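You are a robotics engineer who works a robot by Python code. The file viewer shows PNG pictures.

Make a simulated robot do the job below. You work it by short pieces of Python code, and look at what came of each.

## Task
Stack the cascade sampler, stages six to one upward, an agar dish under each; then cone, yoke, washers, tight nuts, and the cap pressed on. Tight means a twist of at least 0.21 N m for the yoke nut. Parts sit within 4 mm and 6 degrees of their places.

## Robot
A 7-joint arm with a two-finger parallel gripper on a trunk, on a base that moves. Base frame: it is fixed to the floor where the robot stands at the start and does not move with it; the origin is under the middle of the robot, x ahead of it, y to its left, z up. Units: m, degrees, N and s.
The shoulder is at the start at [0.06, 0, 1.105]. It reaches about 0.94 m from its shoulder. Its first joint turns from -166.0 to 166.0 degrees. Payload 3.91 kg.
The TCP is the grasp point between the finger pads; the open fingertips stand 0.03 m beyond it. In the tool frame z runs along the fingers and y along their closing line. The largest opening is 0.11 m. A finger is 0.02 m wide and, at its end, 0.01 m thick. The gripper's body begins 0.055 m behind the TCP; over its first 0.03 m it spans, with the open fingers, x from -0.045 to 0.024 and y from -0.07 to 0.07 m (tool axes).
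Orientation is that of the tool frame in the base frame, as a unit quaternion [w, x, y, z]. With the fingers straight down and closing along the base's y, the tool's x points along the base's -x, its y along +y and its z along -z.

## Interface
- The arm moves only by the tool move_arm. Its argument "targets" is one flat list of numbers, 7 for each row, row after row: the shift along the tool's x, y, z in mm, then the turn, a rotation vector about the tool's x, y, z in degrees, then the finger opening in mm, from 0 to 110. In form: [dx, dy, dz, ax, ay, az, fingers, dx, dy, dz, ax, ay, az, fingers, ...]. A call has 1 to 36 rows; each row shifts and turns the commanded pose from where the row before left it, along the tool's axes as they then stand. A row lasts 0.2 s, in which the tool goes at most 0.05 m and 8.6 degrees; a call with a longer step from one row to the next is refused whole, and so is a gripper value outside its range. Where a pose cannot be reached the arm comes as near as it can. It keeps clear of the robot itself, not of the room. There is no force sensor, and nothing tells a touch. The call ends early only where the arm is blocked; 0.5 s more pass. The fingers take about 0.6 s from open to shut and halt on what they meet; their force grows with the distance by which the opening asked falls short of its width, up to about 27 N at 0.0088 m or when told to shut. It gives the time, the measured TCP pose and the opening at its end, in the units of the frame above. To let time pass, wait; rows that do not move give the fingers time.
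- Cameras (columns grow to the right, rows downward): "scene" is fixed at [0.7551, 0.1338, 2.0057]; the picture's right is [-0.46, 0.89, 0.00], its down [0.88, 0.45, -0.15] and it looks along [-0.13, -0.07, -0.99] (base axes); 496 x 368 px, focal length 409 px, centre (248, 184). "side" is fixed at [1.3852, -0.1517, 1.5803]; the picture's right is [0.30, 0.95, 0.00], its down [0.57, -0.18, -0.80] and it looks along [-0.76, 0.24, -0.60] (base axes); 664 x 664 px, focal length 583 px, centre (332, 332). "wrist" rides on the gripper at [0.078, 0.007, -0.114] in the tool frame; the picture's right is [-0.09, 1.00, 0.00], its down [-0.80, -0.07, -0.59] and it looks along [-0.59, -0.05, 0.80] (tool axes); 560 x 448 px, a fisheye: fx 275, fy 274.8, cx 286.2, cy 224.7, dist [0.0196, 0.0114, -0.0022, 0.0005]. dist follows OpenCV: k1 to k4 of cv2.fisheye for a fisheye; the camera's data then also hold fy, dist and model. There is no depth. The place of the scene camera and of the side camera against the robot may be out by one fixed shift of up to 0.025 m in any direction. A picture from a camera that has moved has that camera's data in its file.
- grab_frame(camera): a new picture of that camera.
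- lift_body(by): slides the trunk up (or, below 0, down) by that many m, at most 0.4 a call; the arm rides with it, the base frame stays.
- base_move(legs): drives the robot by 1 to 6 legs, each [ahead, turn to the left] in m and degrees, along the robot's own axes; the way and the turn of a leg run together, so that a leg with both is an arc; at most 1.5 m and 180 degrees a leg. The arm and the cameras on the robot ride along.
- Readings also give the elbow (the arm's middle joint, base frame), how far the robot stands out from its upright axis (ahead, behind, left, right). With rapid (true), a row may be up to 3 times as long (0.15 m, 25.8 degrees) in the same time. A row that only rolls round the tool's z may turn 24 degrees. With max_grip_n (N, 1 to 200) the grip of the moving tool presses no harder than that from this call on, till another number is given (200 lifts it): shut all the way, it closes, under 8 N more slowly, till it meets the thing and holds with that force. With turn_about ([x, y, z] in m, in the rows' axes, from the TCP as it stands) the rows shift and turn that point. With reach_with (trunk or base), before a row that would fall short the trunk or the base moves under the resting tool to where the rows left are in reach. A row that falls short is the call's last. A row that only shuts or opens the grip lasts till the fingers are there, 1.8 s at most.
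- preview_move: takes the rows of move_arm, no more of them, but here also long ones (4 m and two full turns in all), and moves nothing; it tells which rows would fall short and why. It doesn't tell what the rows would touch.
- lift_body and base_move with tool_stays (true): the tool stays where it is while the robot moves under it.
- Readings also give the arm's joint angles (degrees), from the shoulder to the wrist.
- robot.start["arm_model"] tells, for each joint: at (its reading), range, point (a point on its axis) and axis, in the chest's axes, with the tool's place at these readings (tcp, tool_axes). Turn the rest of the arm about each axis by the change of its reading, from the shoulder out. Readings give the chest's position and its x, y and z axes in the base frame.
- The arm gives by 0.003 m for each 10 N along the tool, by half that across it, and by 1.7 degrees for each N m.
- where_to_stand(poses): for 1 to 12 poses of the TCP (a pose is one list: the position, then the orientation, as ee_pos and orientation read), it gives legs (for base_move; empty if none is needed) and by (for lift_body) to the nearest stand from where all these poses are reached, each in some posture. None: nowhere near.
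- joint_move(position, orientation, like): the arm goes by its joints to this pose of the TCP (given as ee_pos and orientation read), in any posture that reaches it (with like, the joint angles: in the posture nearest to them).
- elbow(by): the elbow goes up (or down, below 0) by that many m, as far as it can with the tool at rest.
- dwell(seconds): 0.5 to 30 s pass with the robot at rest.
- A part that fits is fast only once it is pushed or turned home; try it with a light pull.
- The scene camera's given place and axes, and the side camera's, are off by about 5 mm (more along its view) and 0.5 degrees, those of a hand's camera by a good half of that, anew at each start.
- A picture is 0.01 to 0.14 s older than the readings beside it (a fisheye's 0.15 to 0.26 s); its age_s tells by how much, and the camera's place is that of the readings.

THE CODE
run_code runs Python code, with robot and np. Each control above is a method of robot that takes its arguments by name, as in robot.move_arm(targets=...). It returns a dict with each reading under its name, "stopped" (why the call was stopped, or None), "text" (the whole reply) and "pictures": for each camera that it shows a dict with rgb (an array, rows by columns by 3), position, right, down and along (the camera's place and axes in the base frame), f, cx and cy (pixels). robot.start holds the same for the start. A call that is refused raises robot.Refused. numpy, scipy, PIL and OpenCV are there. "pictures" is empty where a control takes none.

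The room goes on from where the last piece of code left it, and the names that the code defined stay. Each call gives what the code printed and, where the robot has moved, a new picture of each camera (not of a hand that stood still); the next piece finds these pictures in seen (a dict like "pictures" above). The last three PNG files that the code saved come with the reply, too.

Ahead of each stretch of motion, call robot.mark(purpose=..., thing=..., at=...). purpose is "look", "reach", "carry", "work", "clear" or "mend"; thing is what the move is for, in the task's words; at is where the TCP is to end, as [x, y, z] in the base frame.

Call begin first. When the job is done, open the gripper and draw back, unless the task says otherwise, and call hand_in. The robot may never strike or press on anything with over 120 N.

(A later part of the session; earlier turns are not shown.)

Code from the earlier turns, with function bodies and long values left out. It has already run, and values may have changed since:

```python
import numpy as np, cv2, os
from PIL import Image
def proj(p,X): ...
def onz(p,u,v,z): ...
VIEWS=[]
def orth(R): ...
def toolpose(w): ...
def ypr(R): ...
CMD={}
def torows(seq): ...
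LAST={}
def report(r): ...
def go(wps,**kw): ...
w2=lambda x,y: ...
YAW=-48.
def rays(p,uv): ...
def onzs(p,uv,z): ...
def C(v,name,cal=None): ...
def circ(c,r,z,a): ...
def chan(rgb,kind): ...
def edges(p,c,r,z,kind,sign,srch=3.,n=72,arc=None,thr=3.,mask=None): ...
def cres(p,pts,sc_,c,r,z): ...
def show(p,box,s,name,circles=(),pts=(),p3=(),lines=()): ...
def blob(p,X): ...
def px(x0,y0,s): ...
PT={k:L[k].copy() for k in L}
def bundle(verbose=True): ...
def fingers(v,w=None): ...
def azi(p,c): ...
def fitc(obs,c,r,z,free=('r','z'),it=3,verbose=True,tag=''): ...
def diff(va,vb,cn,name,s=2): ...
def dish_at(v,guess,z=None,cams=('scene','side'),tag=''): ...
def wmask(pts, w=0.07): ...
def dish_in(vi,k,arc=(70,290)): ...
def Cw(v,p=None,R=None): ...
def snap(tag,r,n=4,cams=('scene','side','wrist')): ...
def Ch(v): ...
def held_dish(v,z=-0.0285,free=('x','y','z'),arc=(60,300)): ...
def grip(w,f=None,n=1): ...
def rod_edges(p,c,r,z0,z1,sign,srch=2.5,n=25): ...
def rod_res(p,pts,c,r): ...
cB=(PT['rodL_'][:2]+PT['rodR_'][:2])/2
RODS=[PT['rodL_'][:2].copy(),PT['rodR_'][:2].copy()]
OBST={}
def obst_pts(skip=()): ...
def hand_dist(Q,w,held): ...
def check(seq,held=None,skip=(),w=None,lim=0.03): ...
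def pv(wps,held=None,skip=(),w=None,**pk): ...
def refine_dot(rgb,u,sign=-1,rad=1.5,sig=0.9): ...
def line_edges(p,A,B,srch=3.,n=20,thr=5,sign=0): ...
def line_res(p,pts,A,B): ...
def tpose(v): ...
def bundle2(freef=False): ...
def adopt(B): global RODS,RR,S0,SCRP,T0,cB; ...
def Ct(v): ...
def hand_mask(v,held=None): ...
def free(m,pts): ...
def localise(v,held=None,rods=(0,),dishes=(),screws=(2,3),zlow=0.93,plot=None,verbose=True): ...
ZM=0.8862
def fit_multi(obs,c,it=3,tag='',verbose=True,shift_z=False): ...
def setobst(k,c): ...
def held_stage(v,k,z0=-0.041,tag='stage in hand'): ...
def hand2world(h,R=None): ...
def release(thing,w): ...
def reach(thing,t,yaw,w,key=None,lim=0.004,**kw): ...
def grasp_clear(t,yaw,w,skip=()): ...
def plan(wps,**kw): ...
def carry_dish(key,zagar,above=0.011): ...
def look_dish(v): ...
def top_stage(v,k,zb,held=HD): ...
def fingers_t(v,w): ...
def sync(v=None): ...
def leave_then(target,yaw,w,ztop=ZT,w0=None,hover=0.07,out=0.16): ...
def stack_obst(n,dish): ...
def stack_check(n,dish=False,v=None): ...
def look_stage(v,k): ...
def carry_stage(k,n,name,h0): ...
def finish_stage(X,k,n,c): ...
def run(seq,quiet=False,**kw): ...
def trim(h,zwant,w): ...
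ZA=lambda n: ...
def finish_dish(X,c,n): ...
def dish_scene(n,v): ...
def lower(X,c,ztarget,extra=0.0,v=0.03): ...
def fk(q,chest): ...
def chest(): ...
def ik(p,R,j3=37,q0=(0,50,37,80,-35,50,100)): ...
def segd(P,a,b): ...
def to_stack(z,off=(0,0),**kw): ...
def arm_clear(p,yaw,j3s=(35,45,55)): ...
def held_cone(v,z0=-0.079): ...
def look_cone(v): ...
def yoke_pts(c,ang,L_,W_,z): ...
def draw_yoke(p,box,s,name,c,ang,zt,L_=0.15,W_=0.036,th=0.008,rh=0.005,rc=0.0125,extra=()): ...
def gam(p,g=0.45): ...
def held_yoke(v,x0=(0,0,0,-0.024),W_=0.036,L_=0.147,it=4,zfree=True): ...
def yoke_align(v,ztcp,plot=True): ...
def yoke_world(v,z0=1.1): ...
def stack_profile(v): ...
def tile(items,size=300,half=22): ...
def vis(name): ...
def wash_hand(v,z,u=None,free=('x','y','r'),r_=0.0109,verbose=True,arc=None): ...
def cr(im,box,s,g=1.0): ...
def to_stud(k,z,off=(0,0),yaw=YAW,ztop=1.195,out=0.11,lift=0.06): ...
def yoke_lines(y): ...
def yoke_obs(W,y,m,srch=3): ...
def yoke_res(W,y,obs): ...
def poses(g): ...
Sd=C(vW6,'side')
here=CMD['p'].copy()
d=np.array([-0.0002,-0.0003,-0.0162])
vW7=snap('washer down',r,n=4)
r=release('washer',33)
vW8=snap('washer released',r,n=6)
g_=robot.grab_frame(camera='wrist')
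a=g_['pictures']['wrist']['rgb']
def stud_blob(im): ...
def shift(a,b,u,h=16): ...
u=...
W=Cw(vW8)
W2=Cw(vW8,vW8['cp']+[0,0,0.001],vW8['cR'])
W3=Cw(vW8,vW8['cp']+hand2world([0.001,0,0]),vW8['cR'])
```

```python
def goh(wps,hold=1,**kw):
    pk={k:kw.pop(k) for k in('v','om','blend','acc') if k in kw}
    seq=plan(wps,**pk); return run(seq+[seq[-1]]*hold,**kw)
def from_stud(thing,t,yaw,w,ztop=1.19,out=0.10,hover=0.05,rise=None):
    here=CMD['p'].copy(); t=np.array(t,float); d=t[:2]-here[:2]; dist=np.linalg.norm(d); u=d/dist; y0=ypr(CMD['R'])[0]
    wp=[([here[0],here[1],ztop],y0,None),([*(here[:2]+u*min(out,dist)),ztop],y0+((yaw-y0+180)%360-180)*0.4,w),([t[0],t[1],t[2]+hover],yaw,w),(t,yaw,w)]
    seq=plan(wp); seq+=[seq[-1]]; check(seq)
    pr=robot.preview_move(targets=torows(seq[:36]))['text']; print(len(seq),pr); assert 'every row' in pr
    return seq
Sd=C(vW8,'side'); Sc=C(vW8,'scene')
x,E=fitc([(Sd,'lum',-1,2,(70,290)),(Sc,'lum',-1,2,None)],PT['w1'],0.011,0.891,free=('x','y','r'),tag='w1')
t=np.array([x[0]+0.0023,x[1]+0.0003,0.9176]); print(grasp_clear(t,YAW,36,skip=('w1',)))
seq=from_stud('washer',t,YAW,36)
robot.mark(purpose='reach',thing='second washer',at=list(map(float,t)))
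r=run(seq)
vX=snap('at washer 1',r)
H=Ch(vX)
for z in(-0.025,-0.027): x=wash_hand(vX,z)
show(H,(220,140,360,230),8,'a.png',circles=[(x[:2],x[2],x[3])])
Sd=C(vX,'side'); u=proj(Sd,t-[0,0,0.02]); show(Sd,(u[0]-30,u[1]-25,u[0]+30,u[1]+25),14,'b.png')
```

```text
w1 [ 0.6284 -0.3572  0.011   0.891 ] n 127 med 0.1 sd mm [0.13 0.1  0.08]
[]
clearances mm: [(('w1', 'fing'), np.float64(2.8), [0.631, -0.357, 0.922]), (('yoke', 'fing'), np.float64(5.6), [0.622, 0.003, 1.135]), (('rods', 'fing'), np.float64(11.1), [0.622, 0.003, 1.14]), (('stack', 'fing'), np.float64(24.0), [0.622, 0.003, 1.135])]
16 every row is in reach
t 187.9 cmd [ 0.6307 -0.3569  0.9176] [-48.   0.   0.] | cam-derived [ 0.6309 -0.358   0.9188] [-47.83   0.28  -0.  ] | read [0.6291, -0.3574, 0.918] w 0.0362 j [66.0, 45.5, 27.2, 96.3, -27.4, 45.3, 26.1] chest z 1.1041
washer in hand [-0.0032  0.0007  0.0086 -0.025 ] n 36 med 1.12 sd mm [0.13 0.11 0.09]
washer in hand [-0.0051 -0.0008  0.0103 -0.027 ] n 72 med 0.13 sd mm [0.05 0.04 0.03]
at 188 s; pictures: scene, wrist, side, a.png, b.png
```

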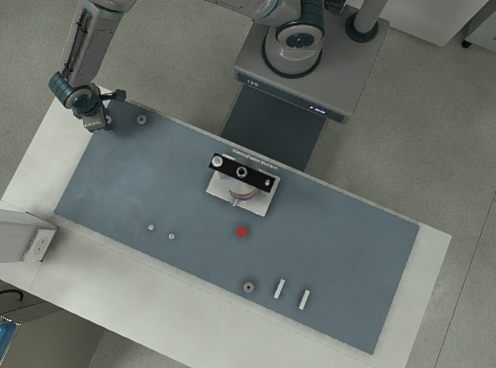

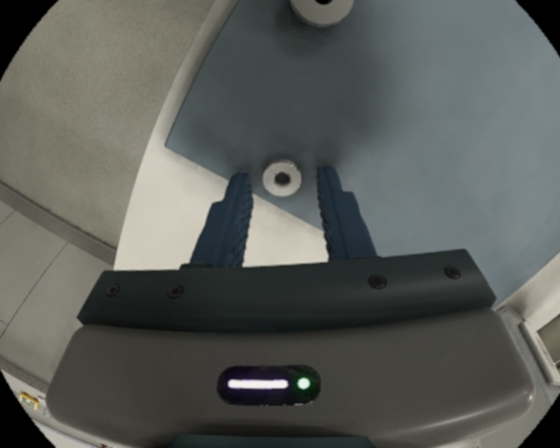

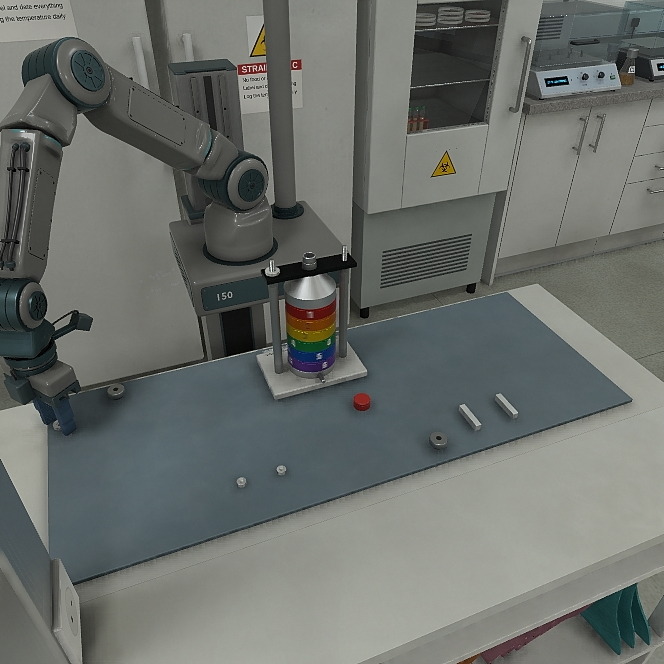

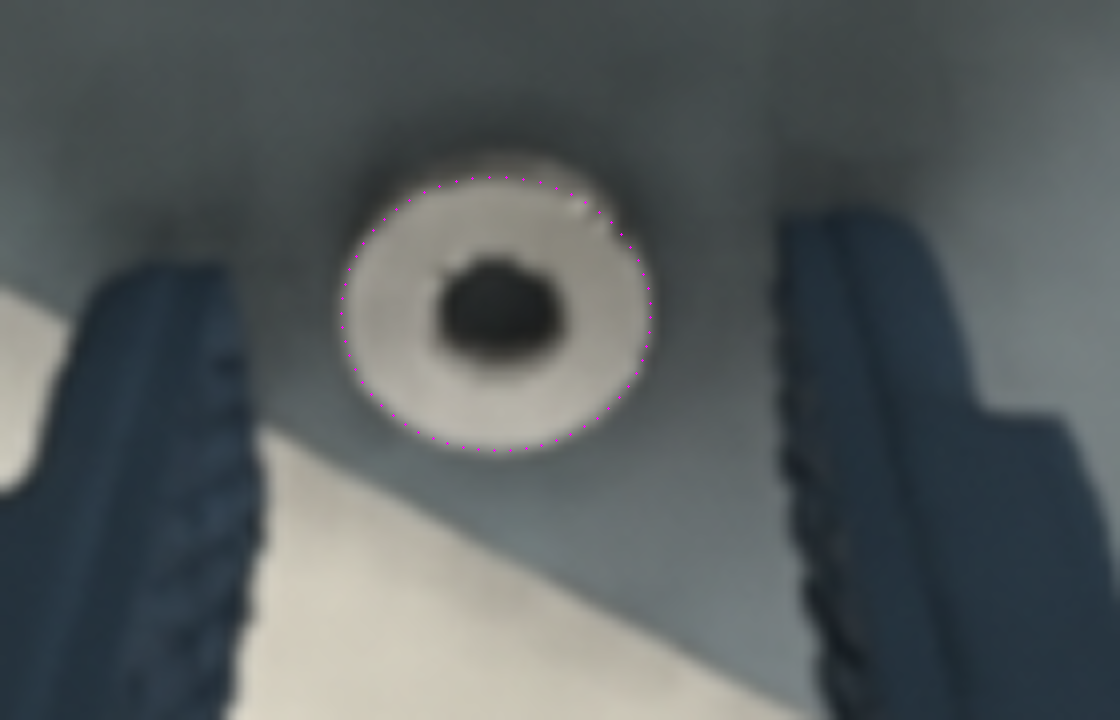

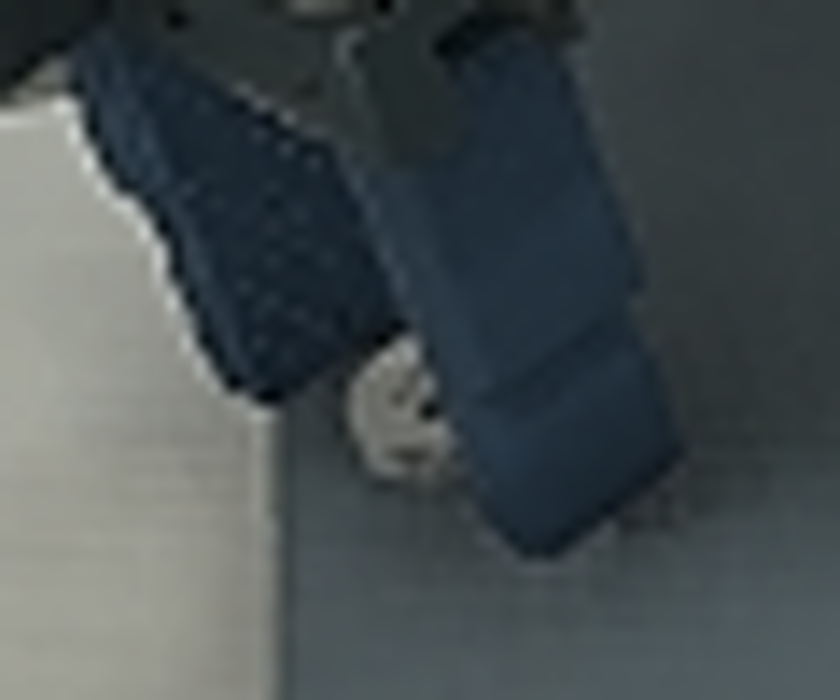

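```python
r=robot.dwell(seconds=0.5); report(r)
vX2=snap('at washer 1 settled',r)
H=Ch(vX2)
for z in(-0.025,-0.027): x=wash_hand(vX2,z,u=(283,184))
show(H,(220,140,360,230),8,'a.png',circles=[(x[:2],x[2],x[3])])
Sd=C(vX2,'side'); u=proj(Sd,t-[0,0,0.02]); show(Sd,(u[0]-30,u[1]-25,u[0]+30,u[1]+25),14,'b.png')
```

```text
t 188.4 cmd [ 0.6307 -0.3569  0.9176] [-48.   0.   0.] | cam-derived [ 0.6309 -0.3577  0.9188] [-47.87   0.18  -0.01] | read [0.6293, -0.3571, 0.918] w 0.0357 j [65.9, 45.4, 27.1, 96.4, -27.4, 45.1, 26.2] chest z 1.1041
washer in hand [-0.002  -0.0012  0.0107 -0.025 ] n 72 med 0.1 sd mm [0.04 0.04 0.03]
washer in hand [-0.0009 -0.0013  0.0109 -0.027 ] n 72 med 0.1 sd mm [0.04 0.04 0.03]
at 188 s; pictures: scene, wrist, side, a.png, b.png
```

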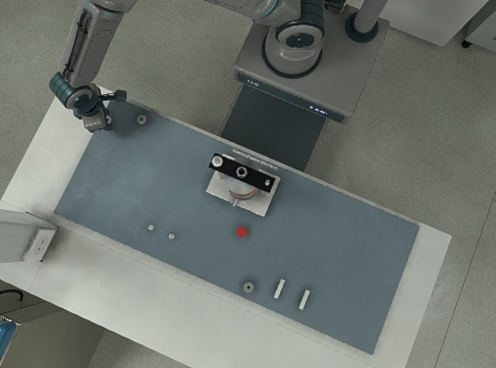

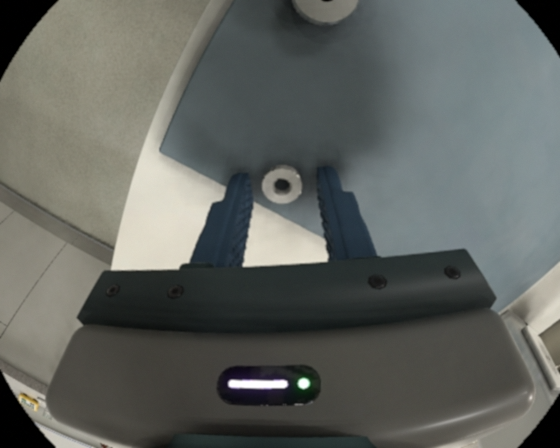

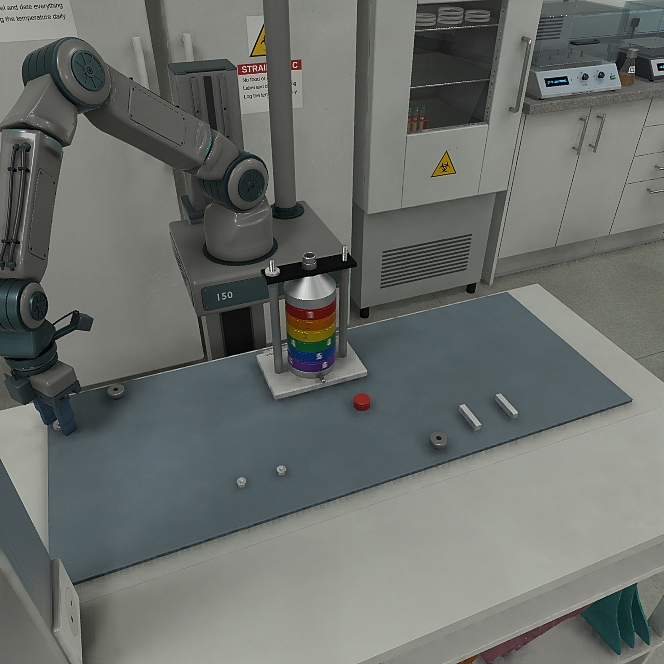

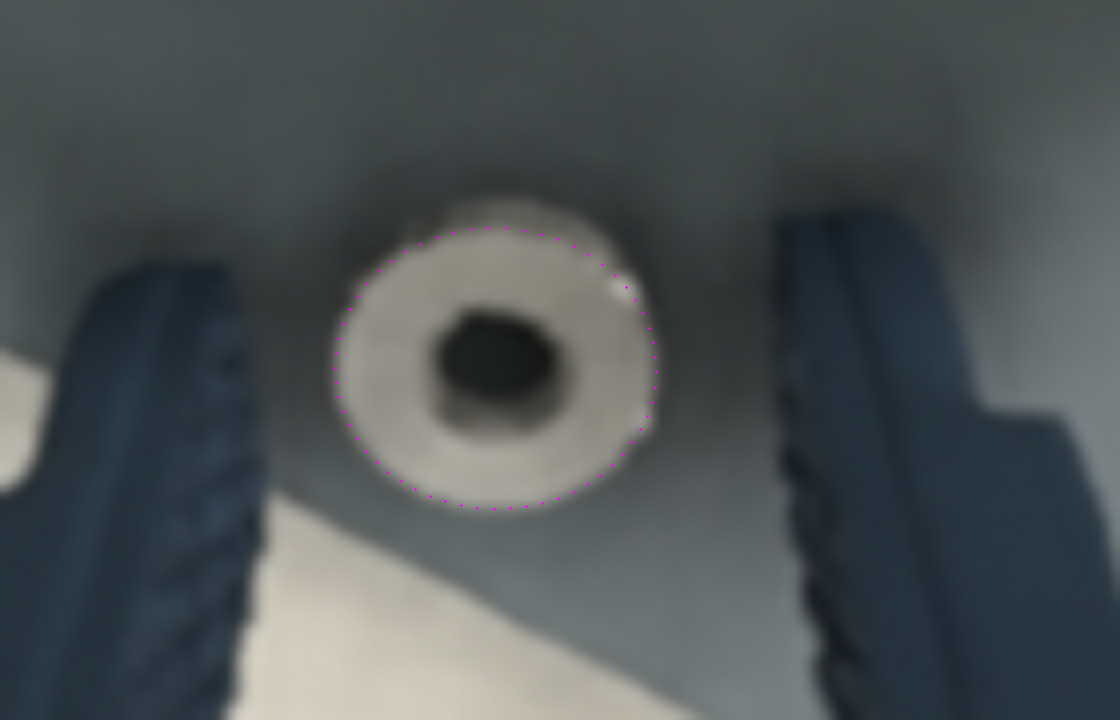

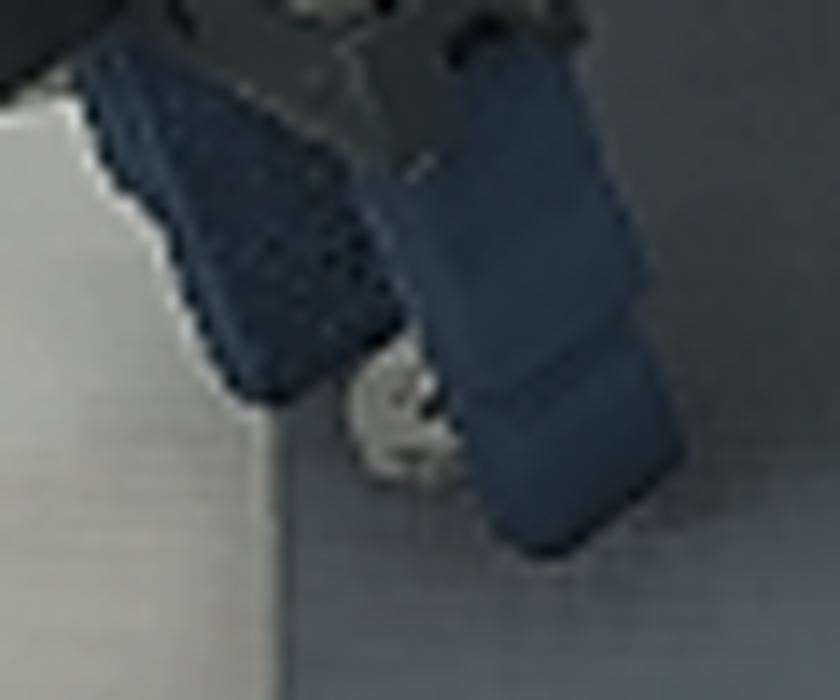

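```python
r=grip(0,12)
vX3=snap('washer 1 gripped',r); H=Ch(vX3)
assert 0.018<r['width']<0.023
xo,Eo=fitc([(H,'yel',-1,2.5,[(110,250)])],onz(H,284,186,-0.026),0.011,-0.026,free=('x','y'),tag='outer far')
show(H,(256,148,316,214),10,'c.png',circles=[(xo[:2],0.011,-0.026)])
assert np.abs(xo[:2]).max()<0.003
OBST.pop('w1',None)
hw=hand2world([xo[0]+0.0002,-0.0004,0])[:2]
seq=plan(to_stud(0,1.1585,off=-hw+[0.0007,0.0008],out=0.21)); check(seq,held=(0.011,0.026,0.032),w=21)
print(len(seq),robot.preview_move(targets=torows(seq[:36]))['text'])
robot.mark(purpose='carry',thing='second washer',at=[*map(float,RODS[0][:2]),1.132])
r=run(seq); r=robot.dwell(seconds=0.5); report(r)
vX4=snap('washer above left stud',r,n=8)
Image.fromarray(cr(vX4['wrist']['rgb'],(256,148,316,214),16,0.8)).save('a.png')
Sd=C(vX4,'side'); u=proj(Sd,np.r_[RODS[0][:2],1.125]); c=np.r_[RODS[0][:2],1.133]
show(Sd,(u[0]-15,u[1]-18,u[0]+15,u[1]+18),28,'b.png',circles=[(c[:2],0.0108,c[2]),(c[:2],0.0047,c[2]),(c[:2],0.0108,c[2]-0.005),(c[:2],0.004,1.1238),(c[:2],0.004,1.0993)])
```

```text
t 189.8 cmd [ 0.6307 -0.3569  0.9176] [-48.   0.   0.] | cam-derived [ 0.6312 -0.3577  0.9187] [-47.84   0.21   0.  ] | read [0.6294, -0.3571, 0.918] w 0.0199 j [65.9, 45.4, 27.2, 96.4, -27.4, 45.2, 26.1] chest z 1.1041
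outer far [-0.0003 -0.0005  0.011  -0.026 ] n 35 med 0.2 sd mm [0.07 0.08]
clearances mm: [(('rods', 'held'), np.float64(2.5), [0.613, 0.122, 1.158]), (('rods', 'fing'), np.float64(6.8), [0.613, 0.122, 1.158]), (('yoke', 'held'), np.float64(27.0), [0.613, 0.122, 1.158]), (('yoke', 'fing'), np.float64(29.0), [0.613, 0.122, 1.158])]
18 every row is in reach
t 193.8 cmd [0.6133 0.1219 1.1585] [-48.   0.   0.] | cam-derived [0.6145 0.1238 1.1589] [-47.92   0.24  -0.17] | read [0.6127, 0.1243, 1.1585] w 0.0199 j [41.9, 8.3, 59.1, 111.0, -7.6, 65.1, 72.3] chest z 1.1047
t 194.3 cmd [0.6133 0.1219 1.1585] [-48.   0.   0.] | cam-derived [0.6144 0.1236 1.1593] [-47.91   0.21  -0.16] | read [0.6127, 0.1241, 1.1589] w 0.0199 j [41.9, 8.2, 59.1, 111.0, -7.6, 65.2, 72.3] chest z 1.1047
at 194 s; pictures: scene, wrist, side, c.png, a.png, b.png
```

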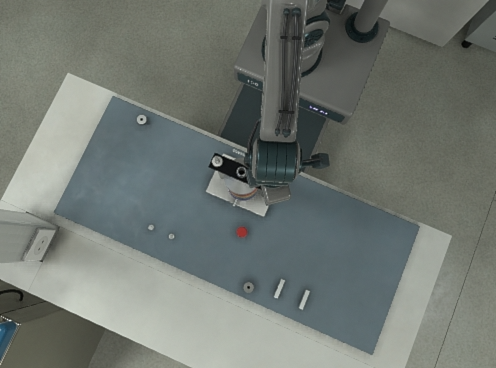

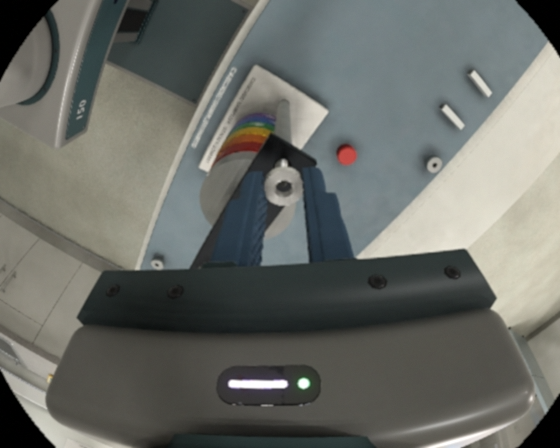

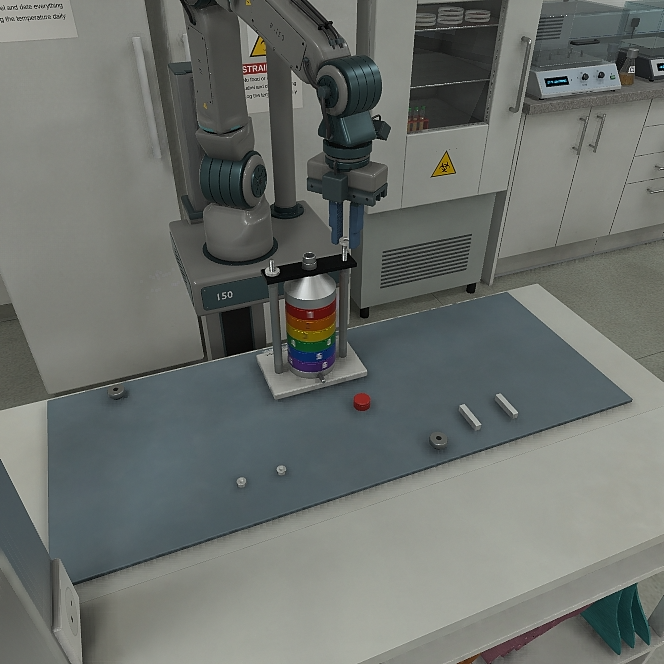

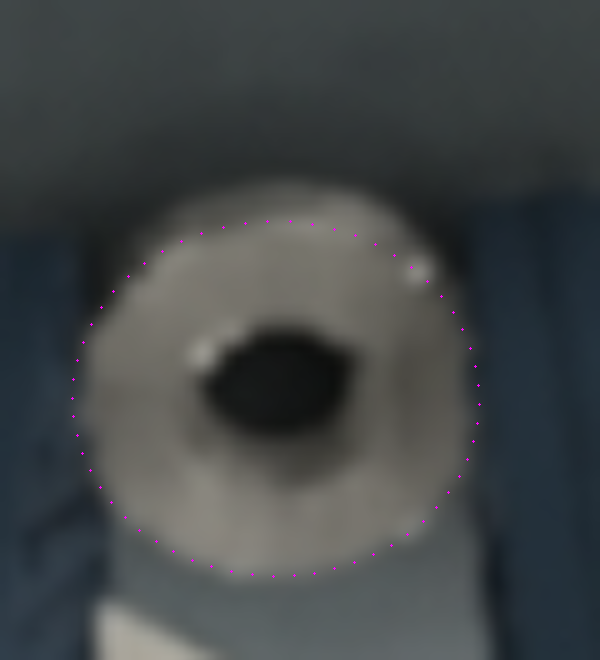

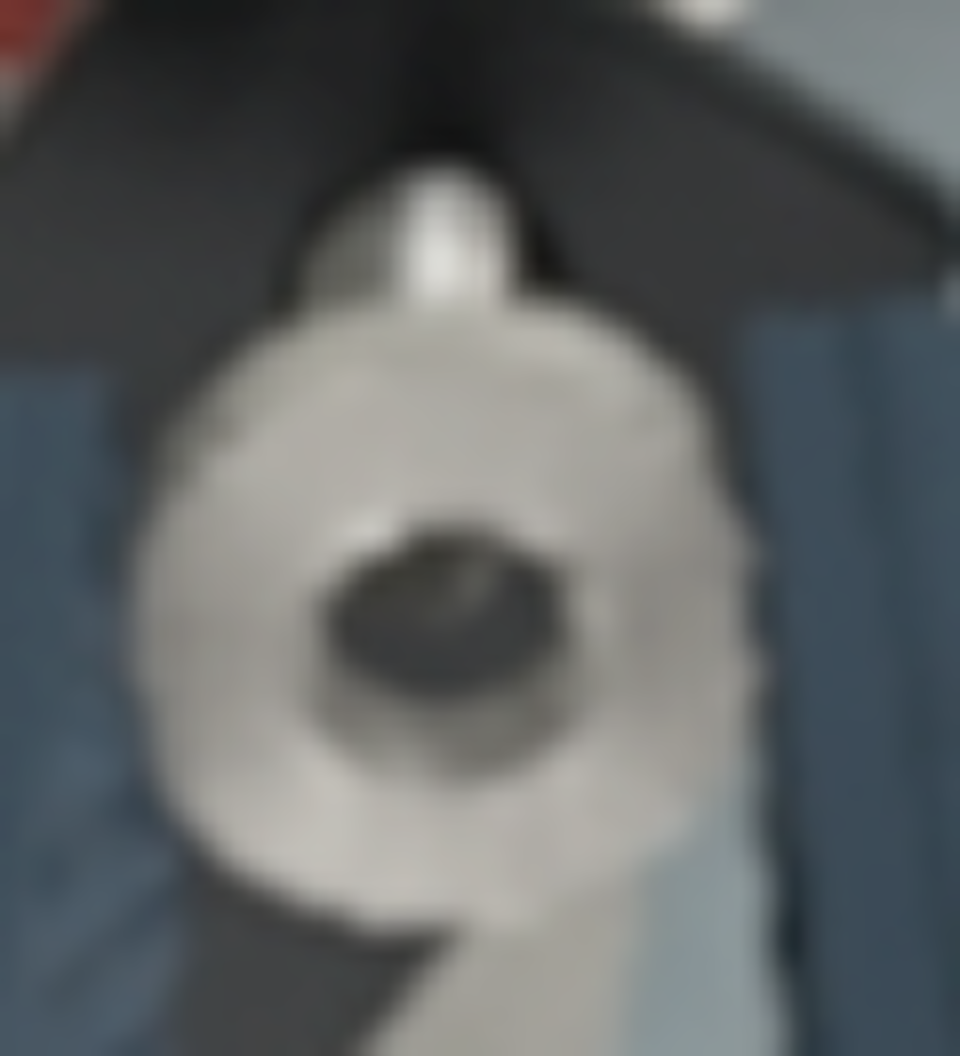

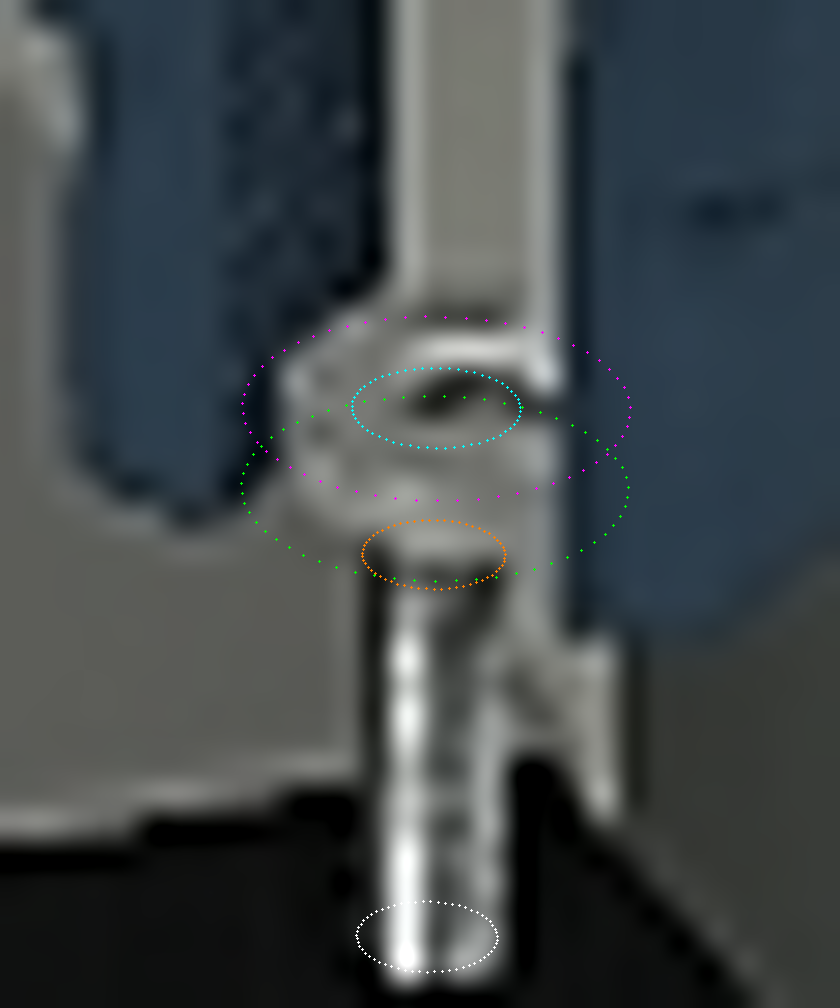

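```python
def settle():
    r=robot.dwell(seconds=0.5); LAST['r']=r; report(r); return r
here=CMD['p'].copy(); d=np.array([-0.0005,-0.0014,-0.0048])
go([(here+d*[1,1,0.4],None,None),(here+d,None,None)],v=0.03,acc=0.3,quiet=True); r=settle()
vX5=snap('washer at left stud top',r,n=8)
Image.fromarray(cr(vX5['wrist']['rgb'],(256,148,316,214),16,0.8)).save('a.png')
Sd=C(vX5,'side'); u=proj(Sd,np.r_[RODS[0][:2],1.125]); c=np.r_[RODS[0][:2],1.130]
show(Sd,(u[0]-15,u[1]-18,u[0]+15,u[1]+18),28,'b.png',circles=[(c[:2],0.0108,c[2]),(c[:2],0.0047,c[2]),(c[:2],0.0108,c[2]-0.005)])
```

```text
t 195.6 cmd [0.6128 0.1205 1.1537] [-48.   0.   0.] | cam-derived [0.6149 0.1207 1.1545] [-47.84   0.16  -0.13] | read [0.6128, 0.1222, 1.1555] w 0.0199 j [42.1, 8.3, 58.8, 111.7, -7.7, 64.4, 72.0] chest z 1.1047
at 196 s; pictures: scene, wrist, side, a.png, b.png
```

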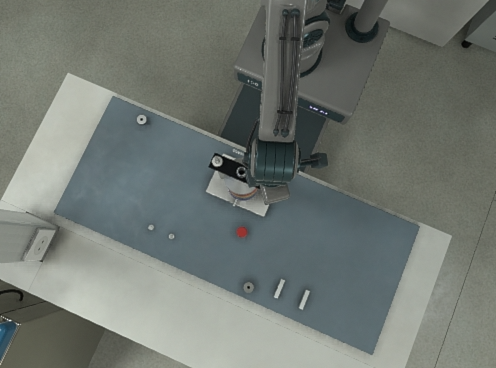

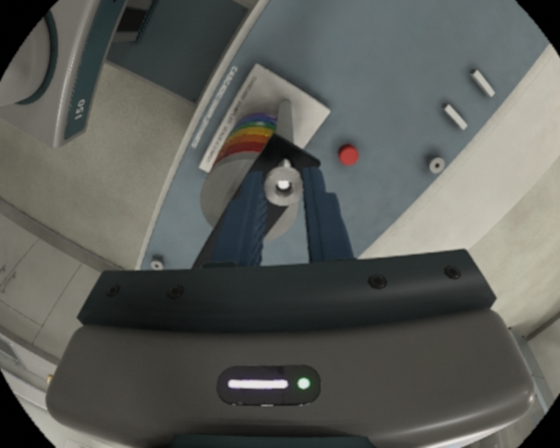

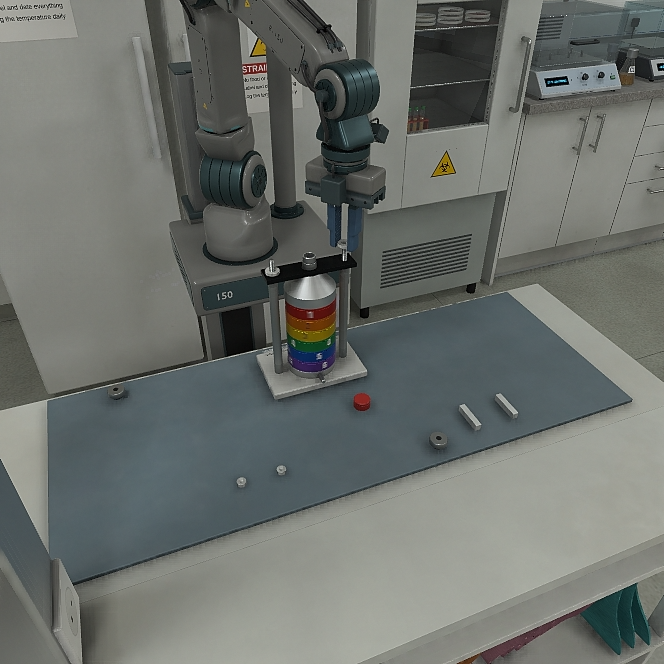

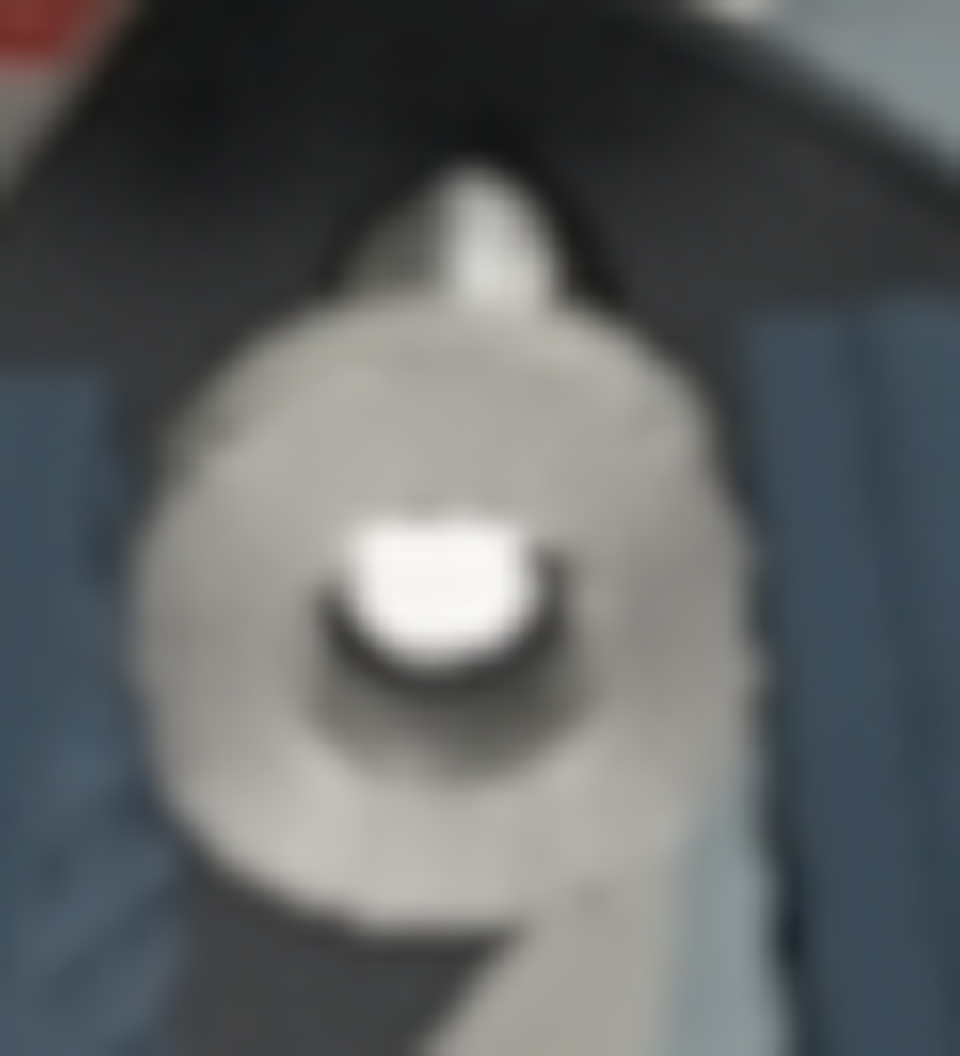

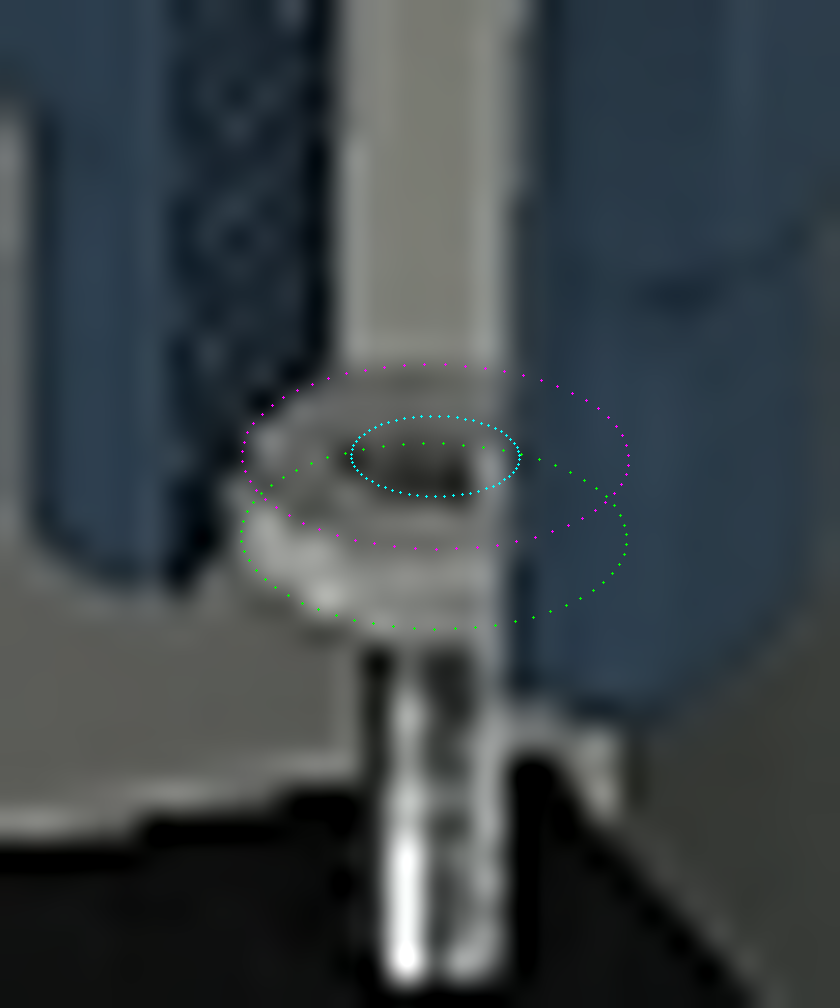

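```python
here=CMD['p'].copy(); d=np.array([-0.0004,-0.0002,-0.0226])
go([(here+d*[0.5,0.5,0.2],None,None),(here+d,None,None)],v=0.03,acc=0.3,quiet=True); r=LAST['r']; report(r)
vX6=snap('washer 1 down',r,n=4)
Image.fromarray(cr(vX6['wrist']['rgb'],(246,148,326,224),10,0.8)).save('a.png')
u=proj(Sd,np.r_[RODS[0][:2],1.11]).astype(int)
Image.fromarray(cr(vX6['side']['rgb'],(u[0]-20,u[1]-20,u[0]+20,u[1]+20),18,0.7)).save('b.png')
```

```text
t 197.1 cmd [0.6124 0.1203 1.1311] [-48.   0.   0.] | cam-derived [0.6127 0.1201 1.1319] [-47.94   0.28  -0.16] | read [0.6137, 0.1219, 1.1344] w 0.0199 j [40.6, 10.2, 57.9, 114.1, -9.6, 61.0, 73.8] chest z 1.1047
at 197 s; pictures: scene, wrist, side, a.png, b.png
```

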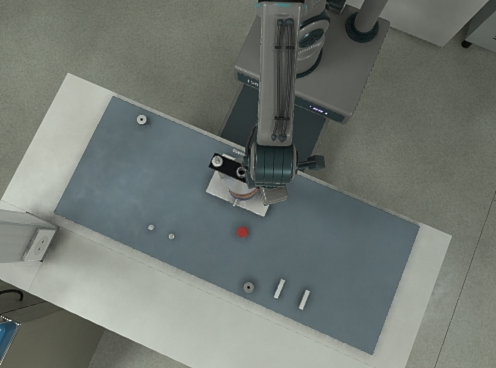

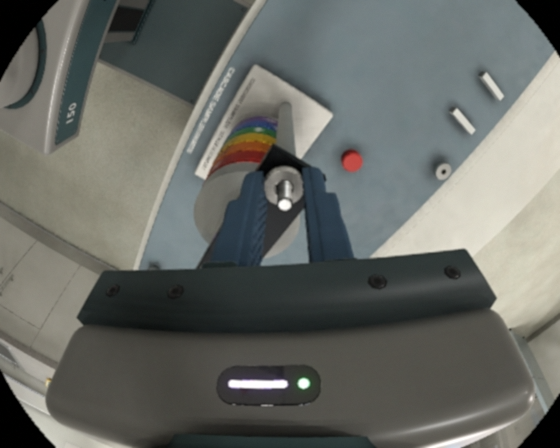

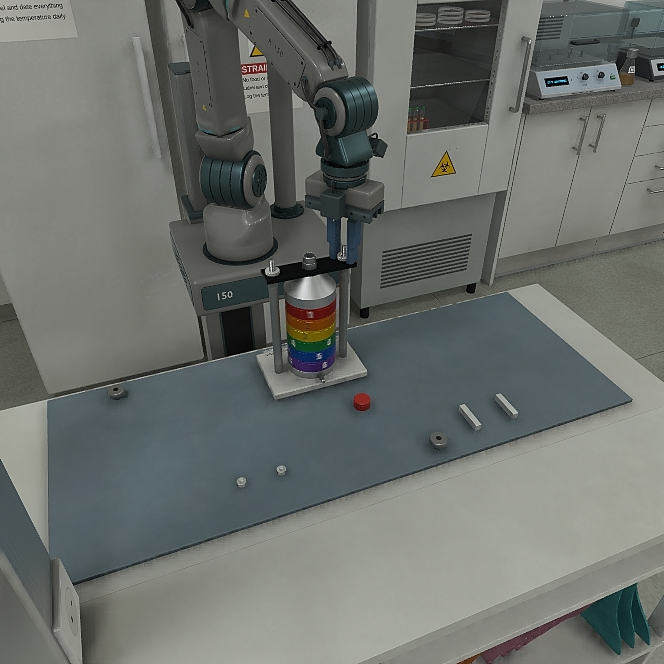

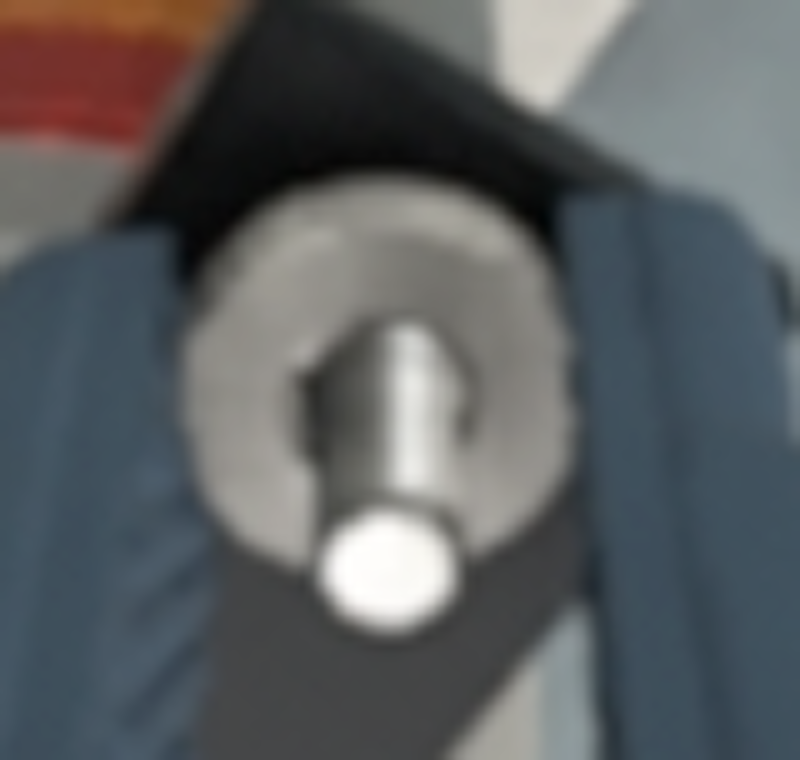

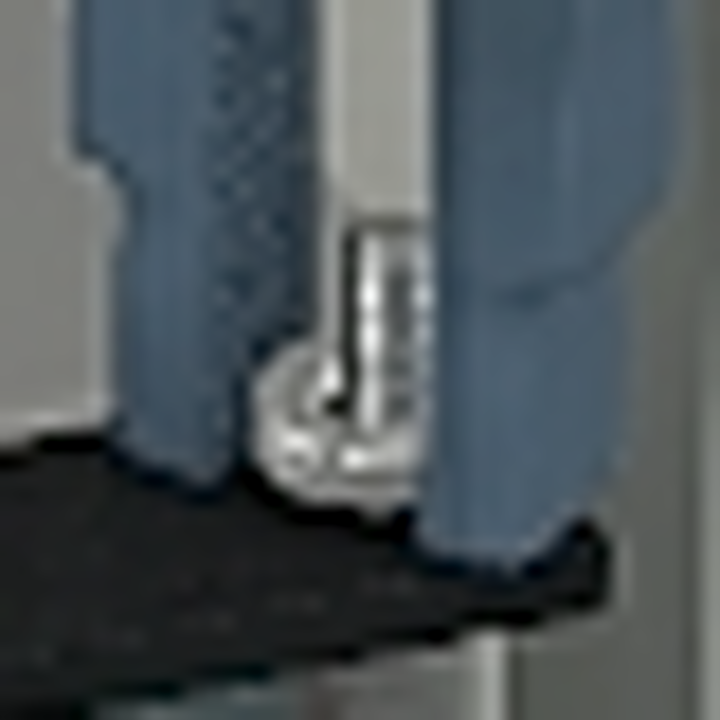

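```python
r=release('second washer',36)
vX7=snap('washer 1 released',r,n=8); report(r)
Image.fromarray(cr(vX7['wrist']['rgb'],(246,148,326,224),10,0.8)).save('a.png')
Sd=C(vX7,'side'); Sc=C(vX7,'scene')
u=proj(Sd,np.r_[cB,1.1]); show(Sd,(u[0]-60,u[1]-35,u[0]+60,u[1]+30),11,'b.png',circles=[(RODS[k][:2],0.0108,z) for k in(0,1) for z in(1.0993,1.1045)])
NUT={}
for n in ['nutA','nutB']:
    x,E=fitc([(Sc,'yel',-1,2,None)],PT[n],0.0135,0.902,free=('x','y','r'),tag=n+' scene')
    xh,E=fitc([(Sd,'lum',1,1.5,None),(Sc,'lum',1,1.5,None)],PT[n],0.004,0.902,free=('x','y','r','z'),tag=n+' hole'); NUT[n]=xh
im=[]
for n in ['nutA','nutB']:
    x=NUT[n]; u=proj(Sd,np.r_[x[:2],0.896]); im.append(show(Sd,(int(u[0])-15,int(u[1])-15,int(u[0])+15,int(u[1])+15),22,None,circles=[(x[:2],0.0135,x[3]),(x[:2],0.0135,x[3]-0.011),(x[:2],0.009,ZM)]))
Image.fromarray(np.hstack(im)).save('c.png')
```

```text
t 197.7 cmd [0.6124 0.1203 1.1311] [-48.   0.   0.] | cam-derived [0.6125 0.1202 1.1319] [-47.96   0.18  -0.17] | read [0.6135, 0.122, 1.1343] w 0.0361 j [40.6, 10.0, 57.9, 114.2, -9.6, 61.0, 73.8] chest z 1.1046
nutA scene [ 0.585  -0.2684  0.0145  0.902 ] n 72 med 0.2 sd mm [0.21 0.23 0.16]
nutA hole [ 0.5848 -0.2695  0.0038  0.9021] n 144 med 0.1 sd mm [0.22 0.11 0.08 0.23]
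nutB scene [0.8458 0.1983 0.0137 0.902 ] n 72 med 0.1 sd mm [0.18 0.17 0.13]
nutB hole [0.8463 0.1978 0.004  0.903 ] n 144 med 0.11 sd mm [0.15 0.12 0.07 0.21]
at 198 s; pictures: scene, wrist, side, a.png, b.png, c.png
```

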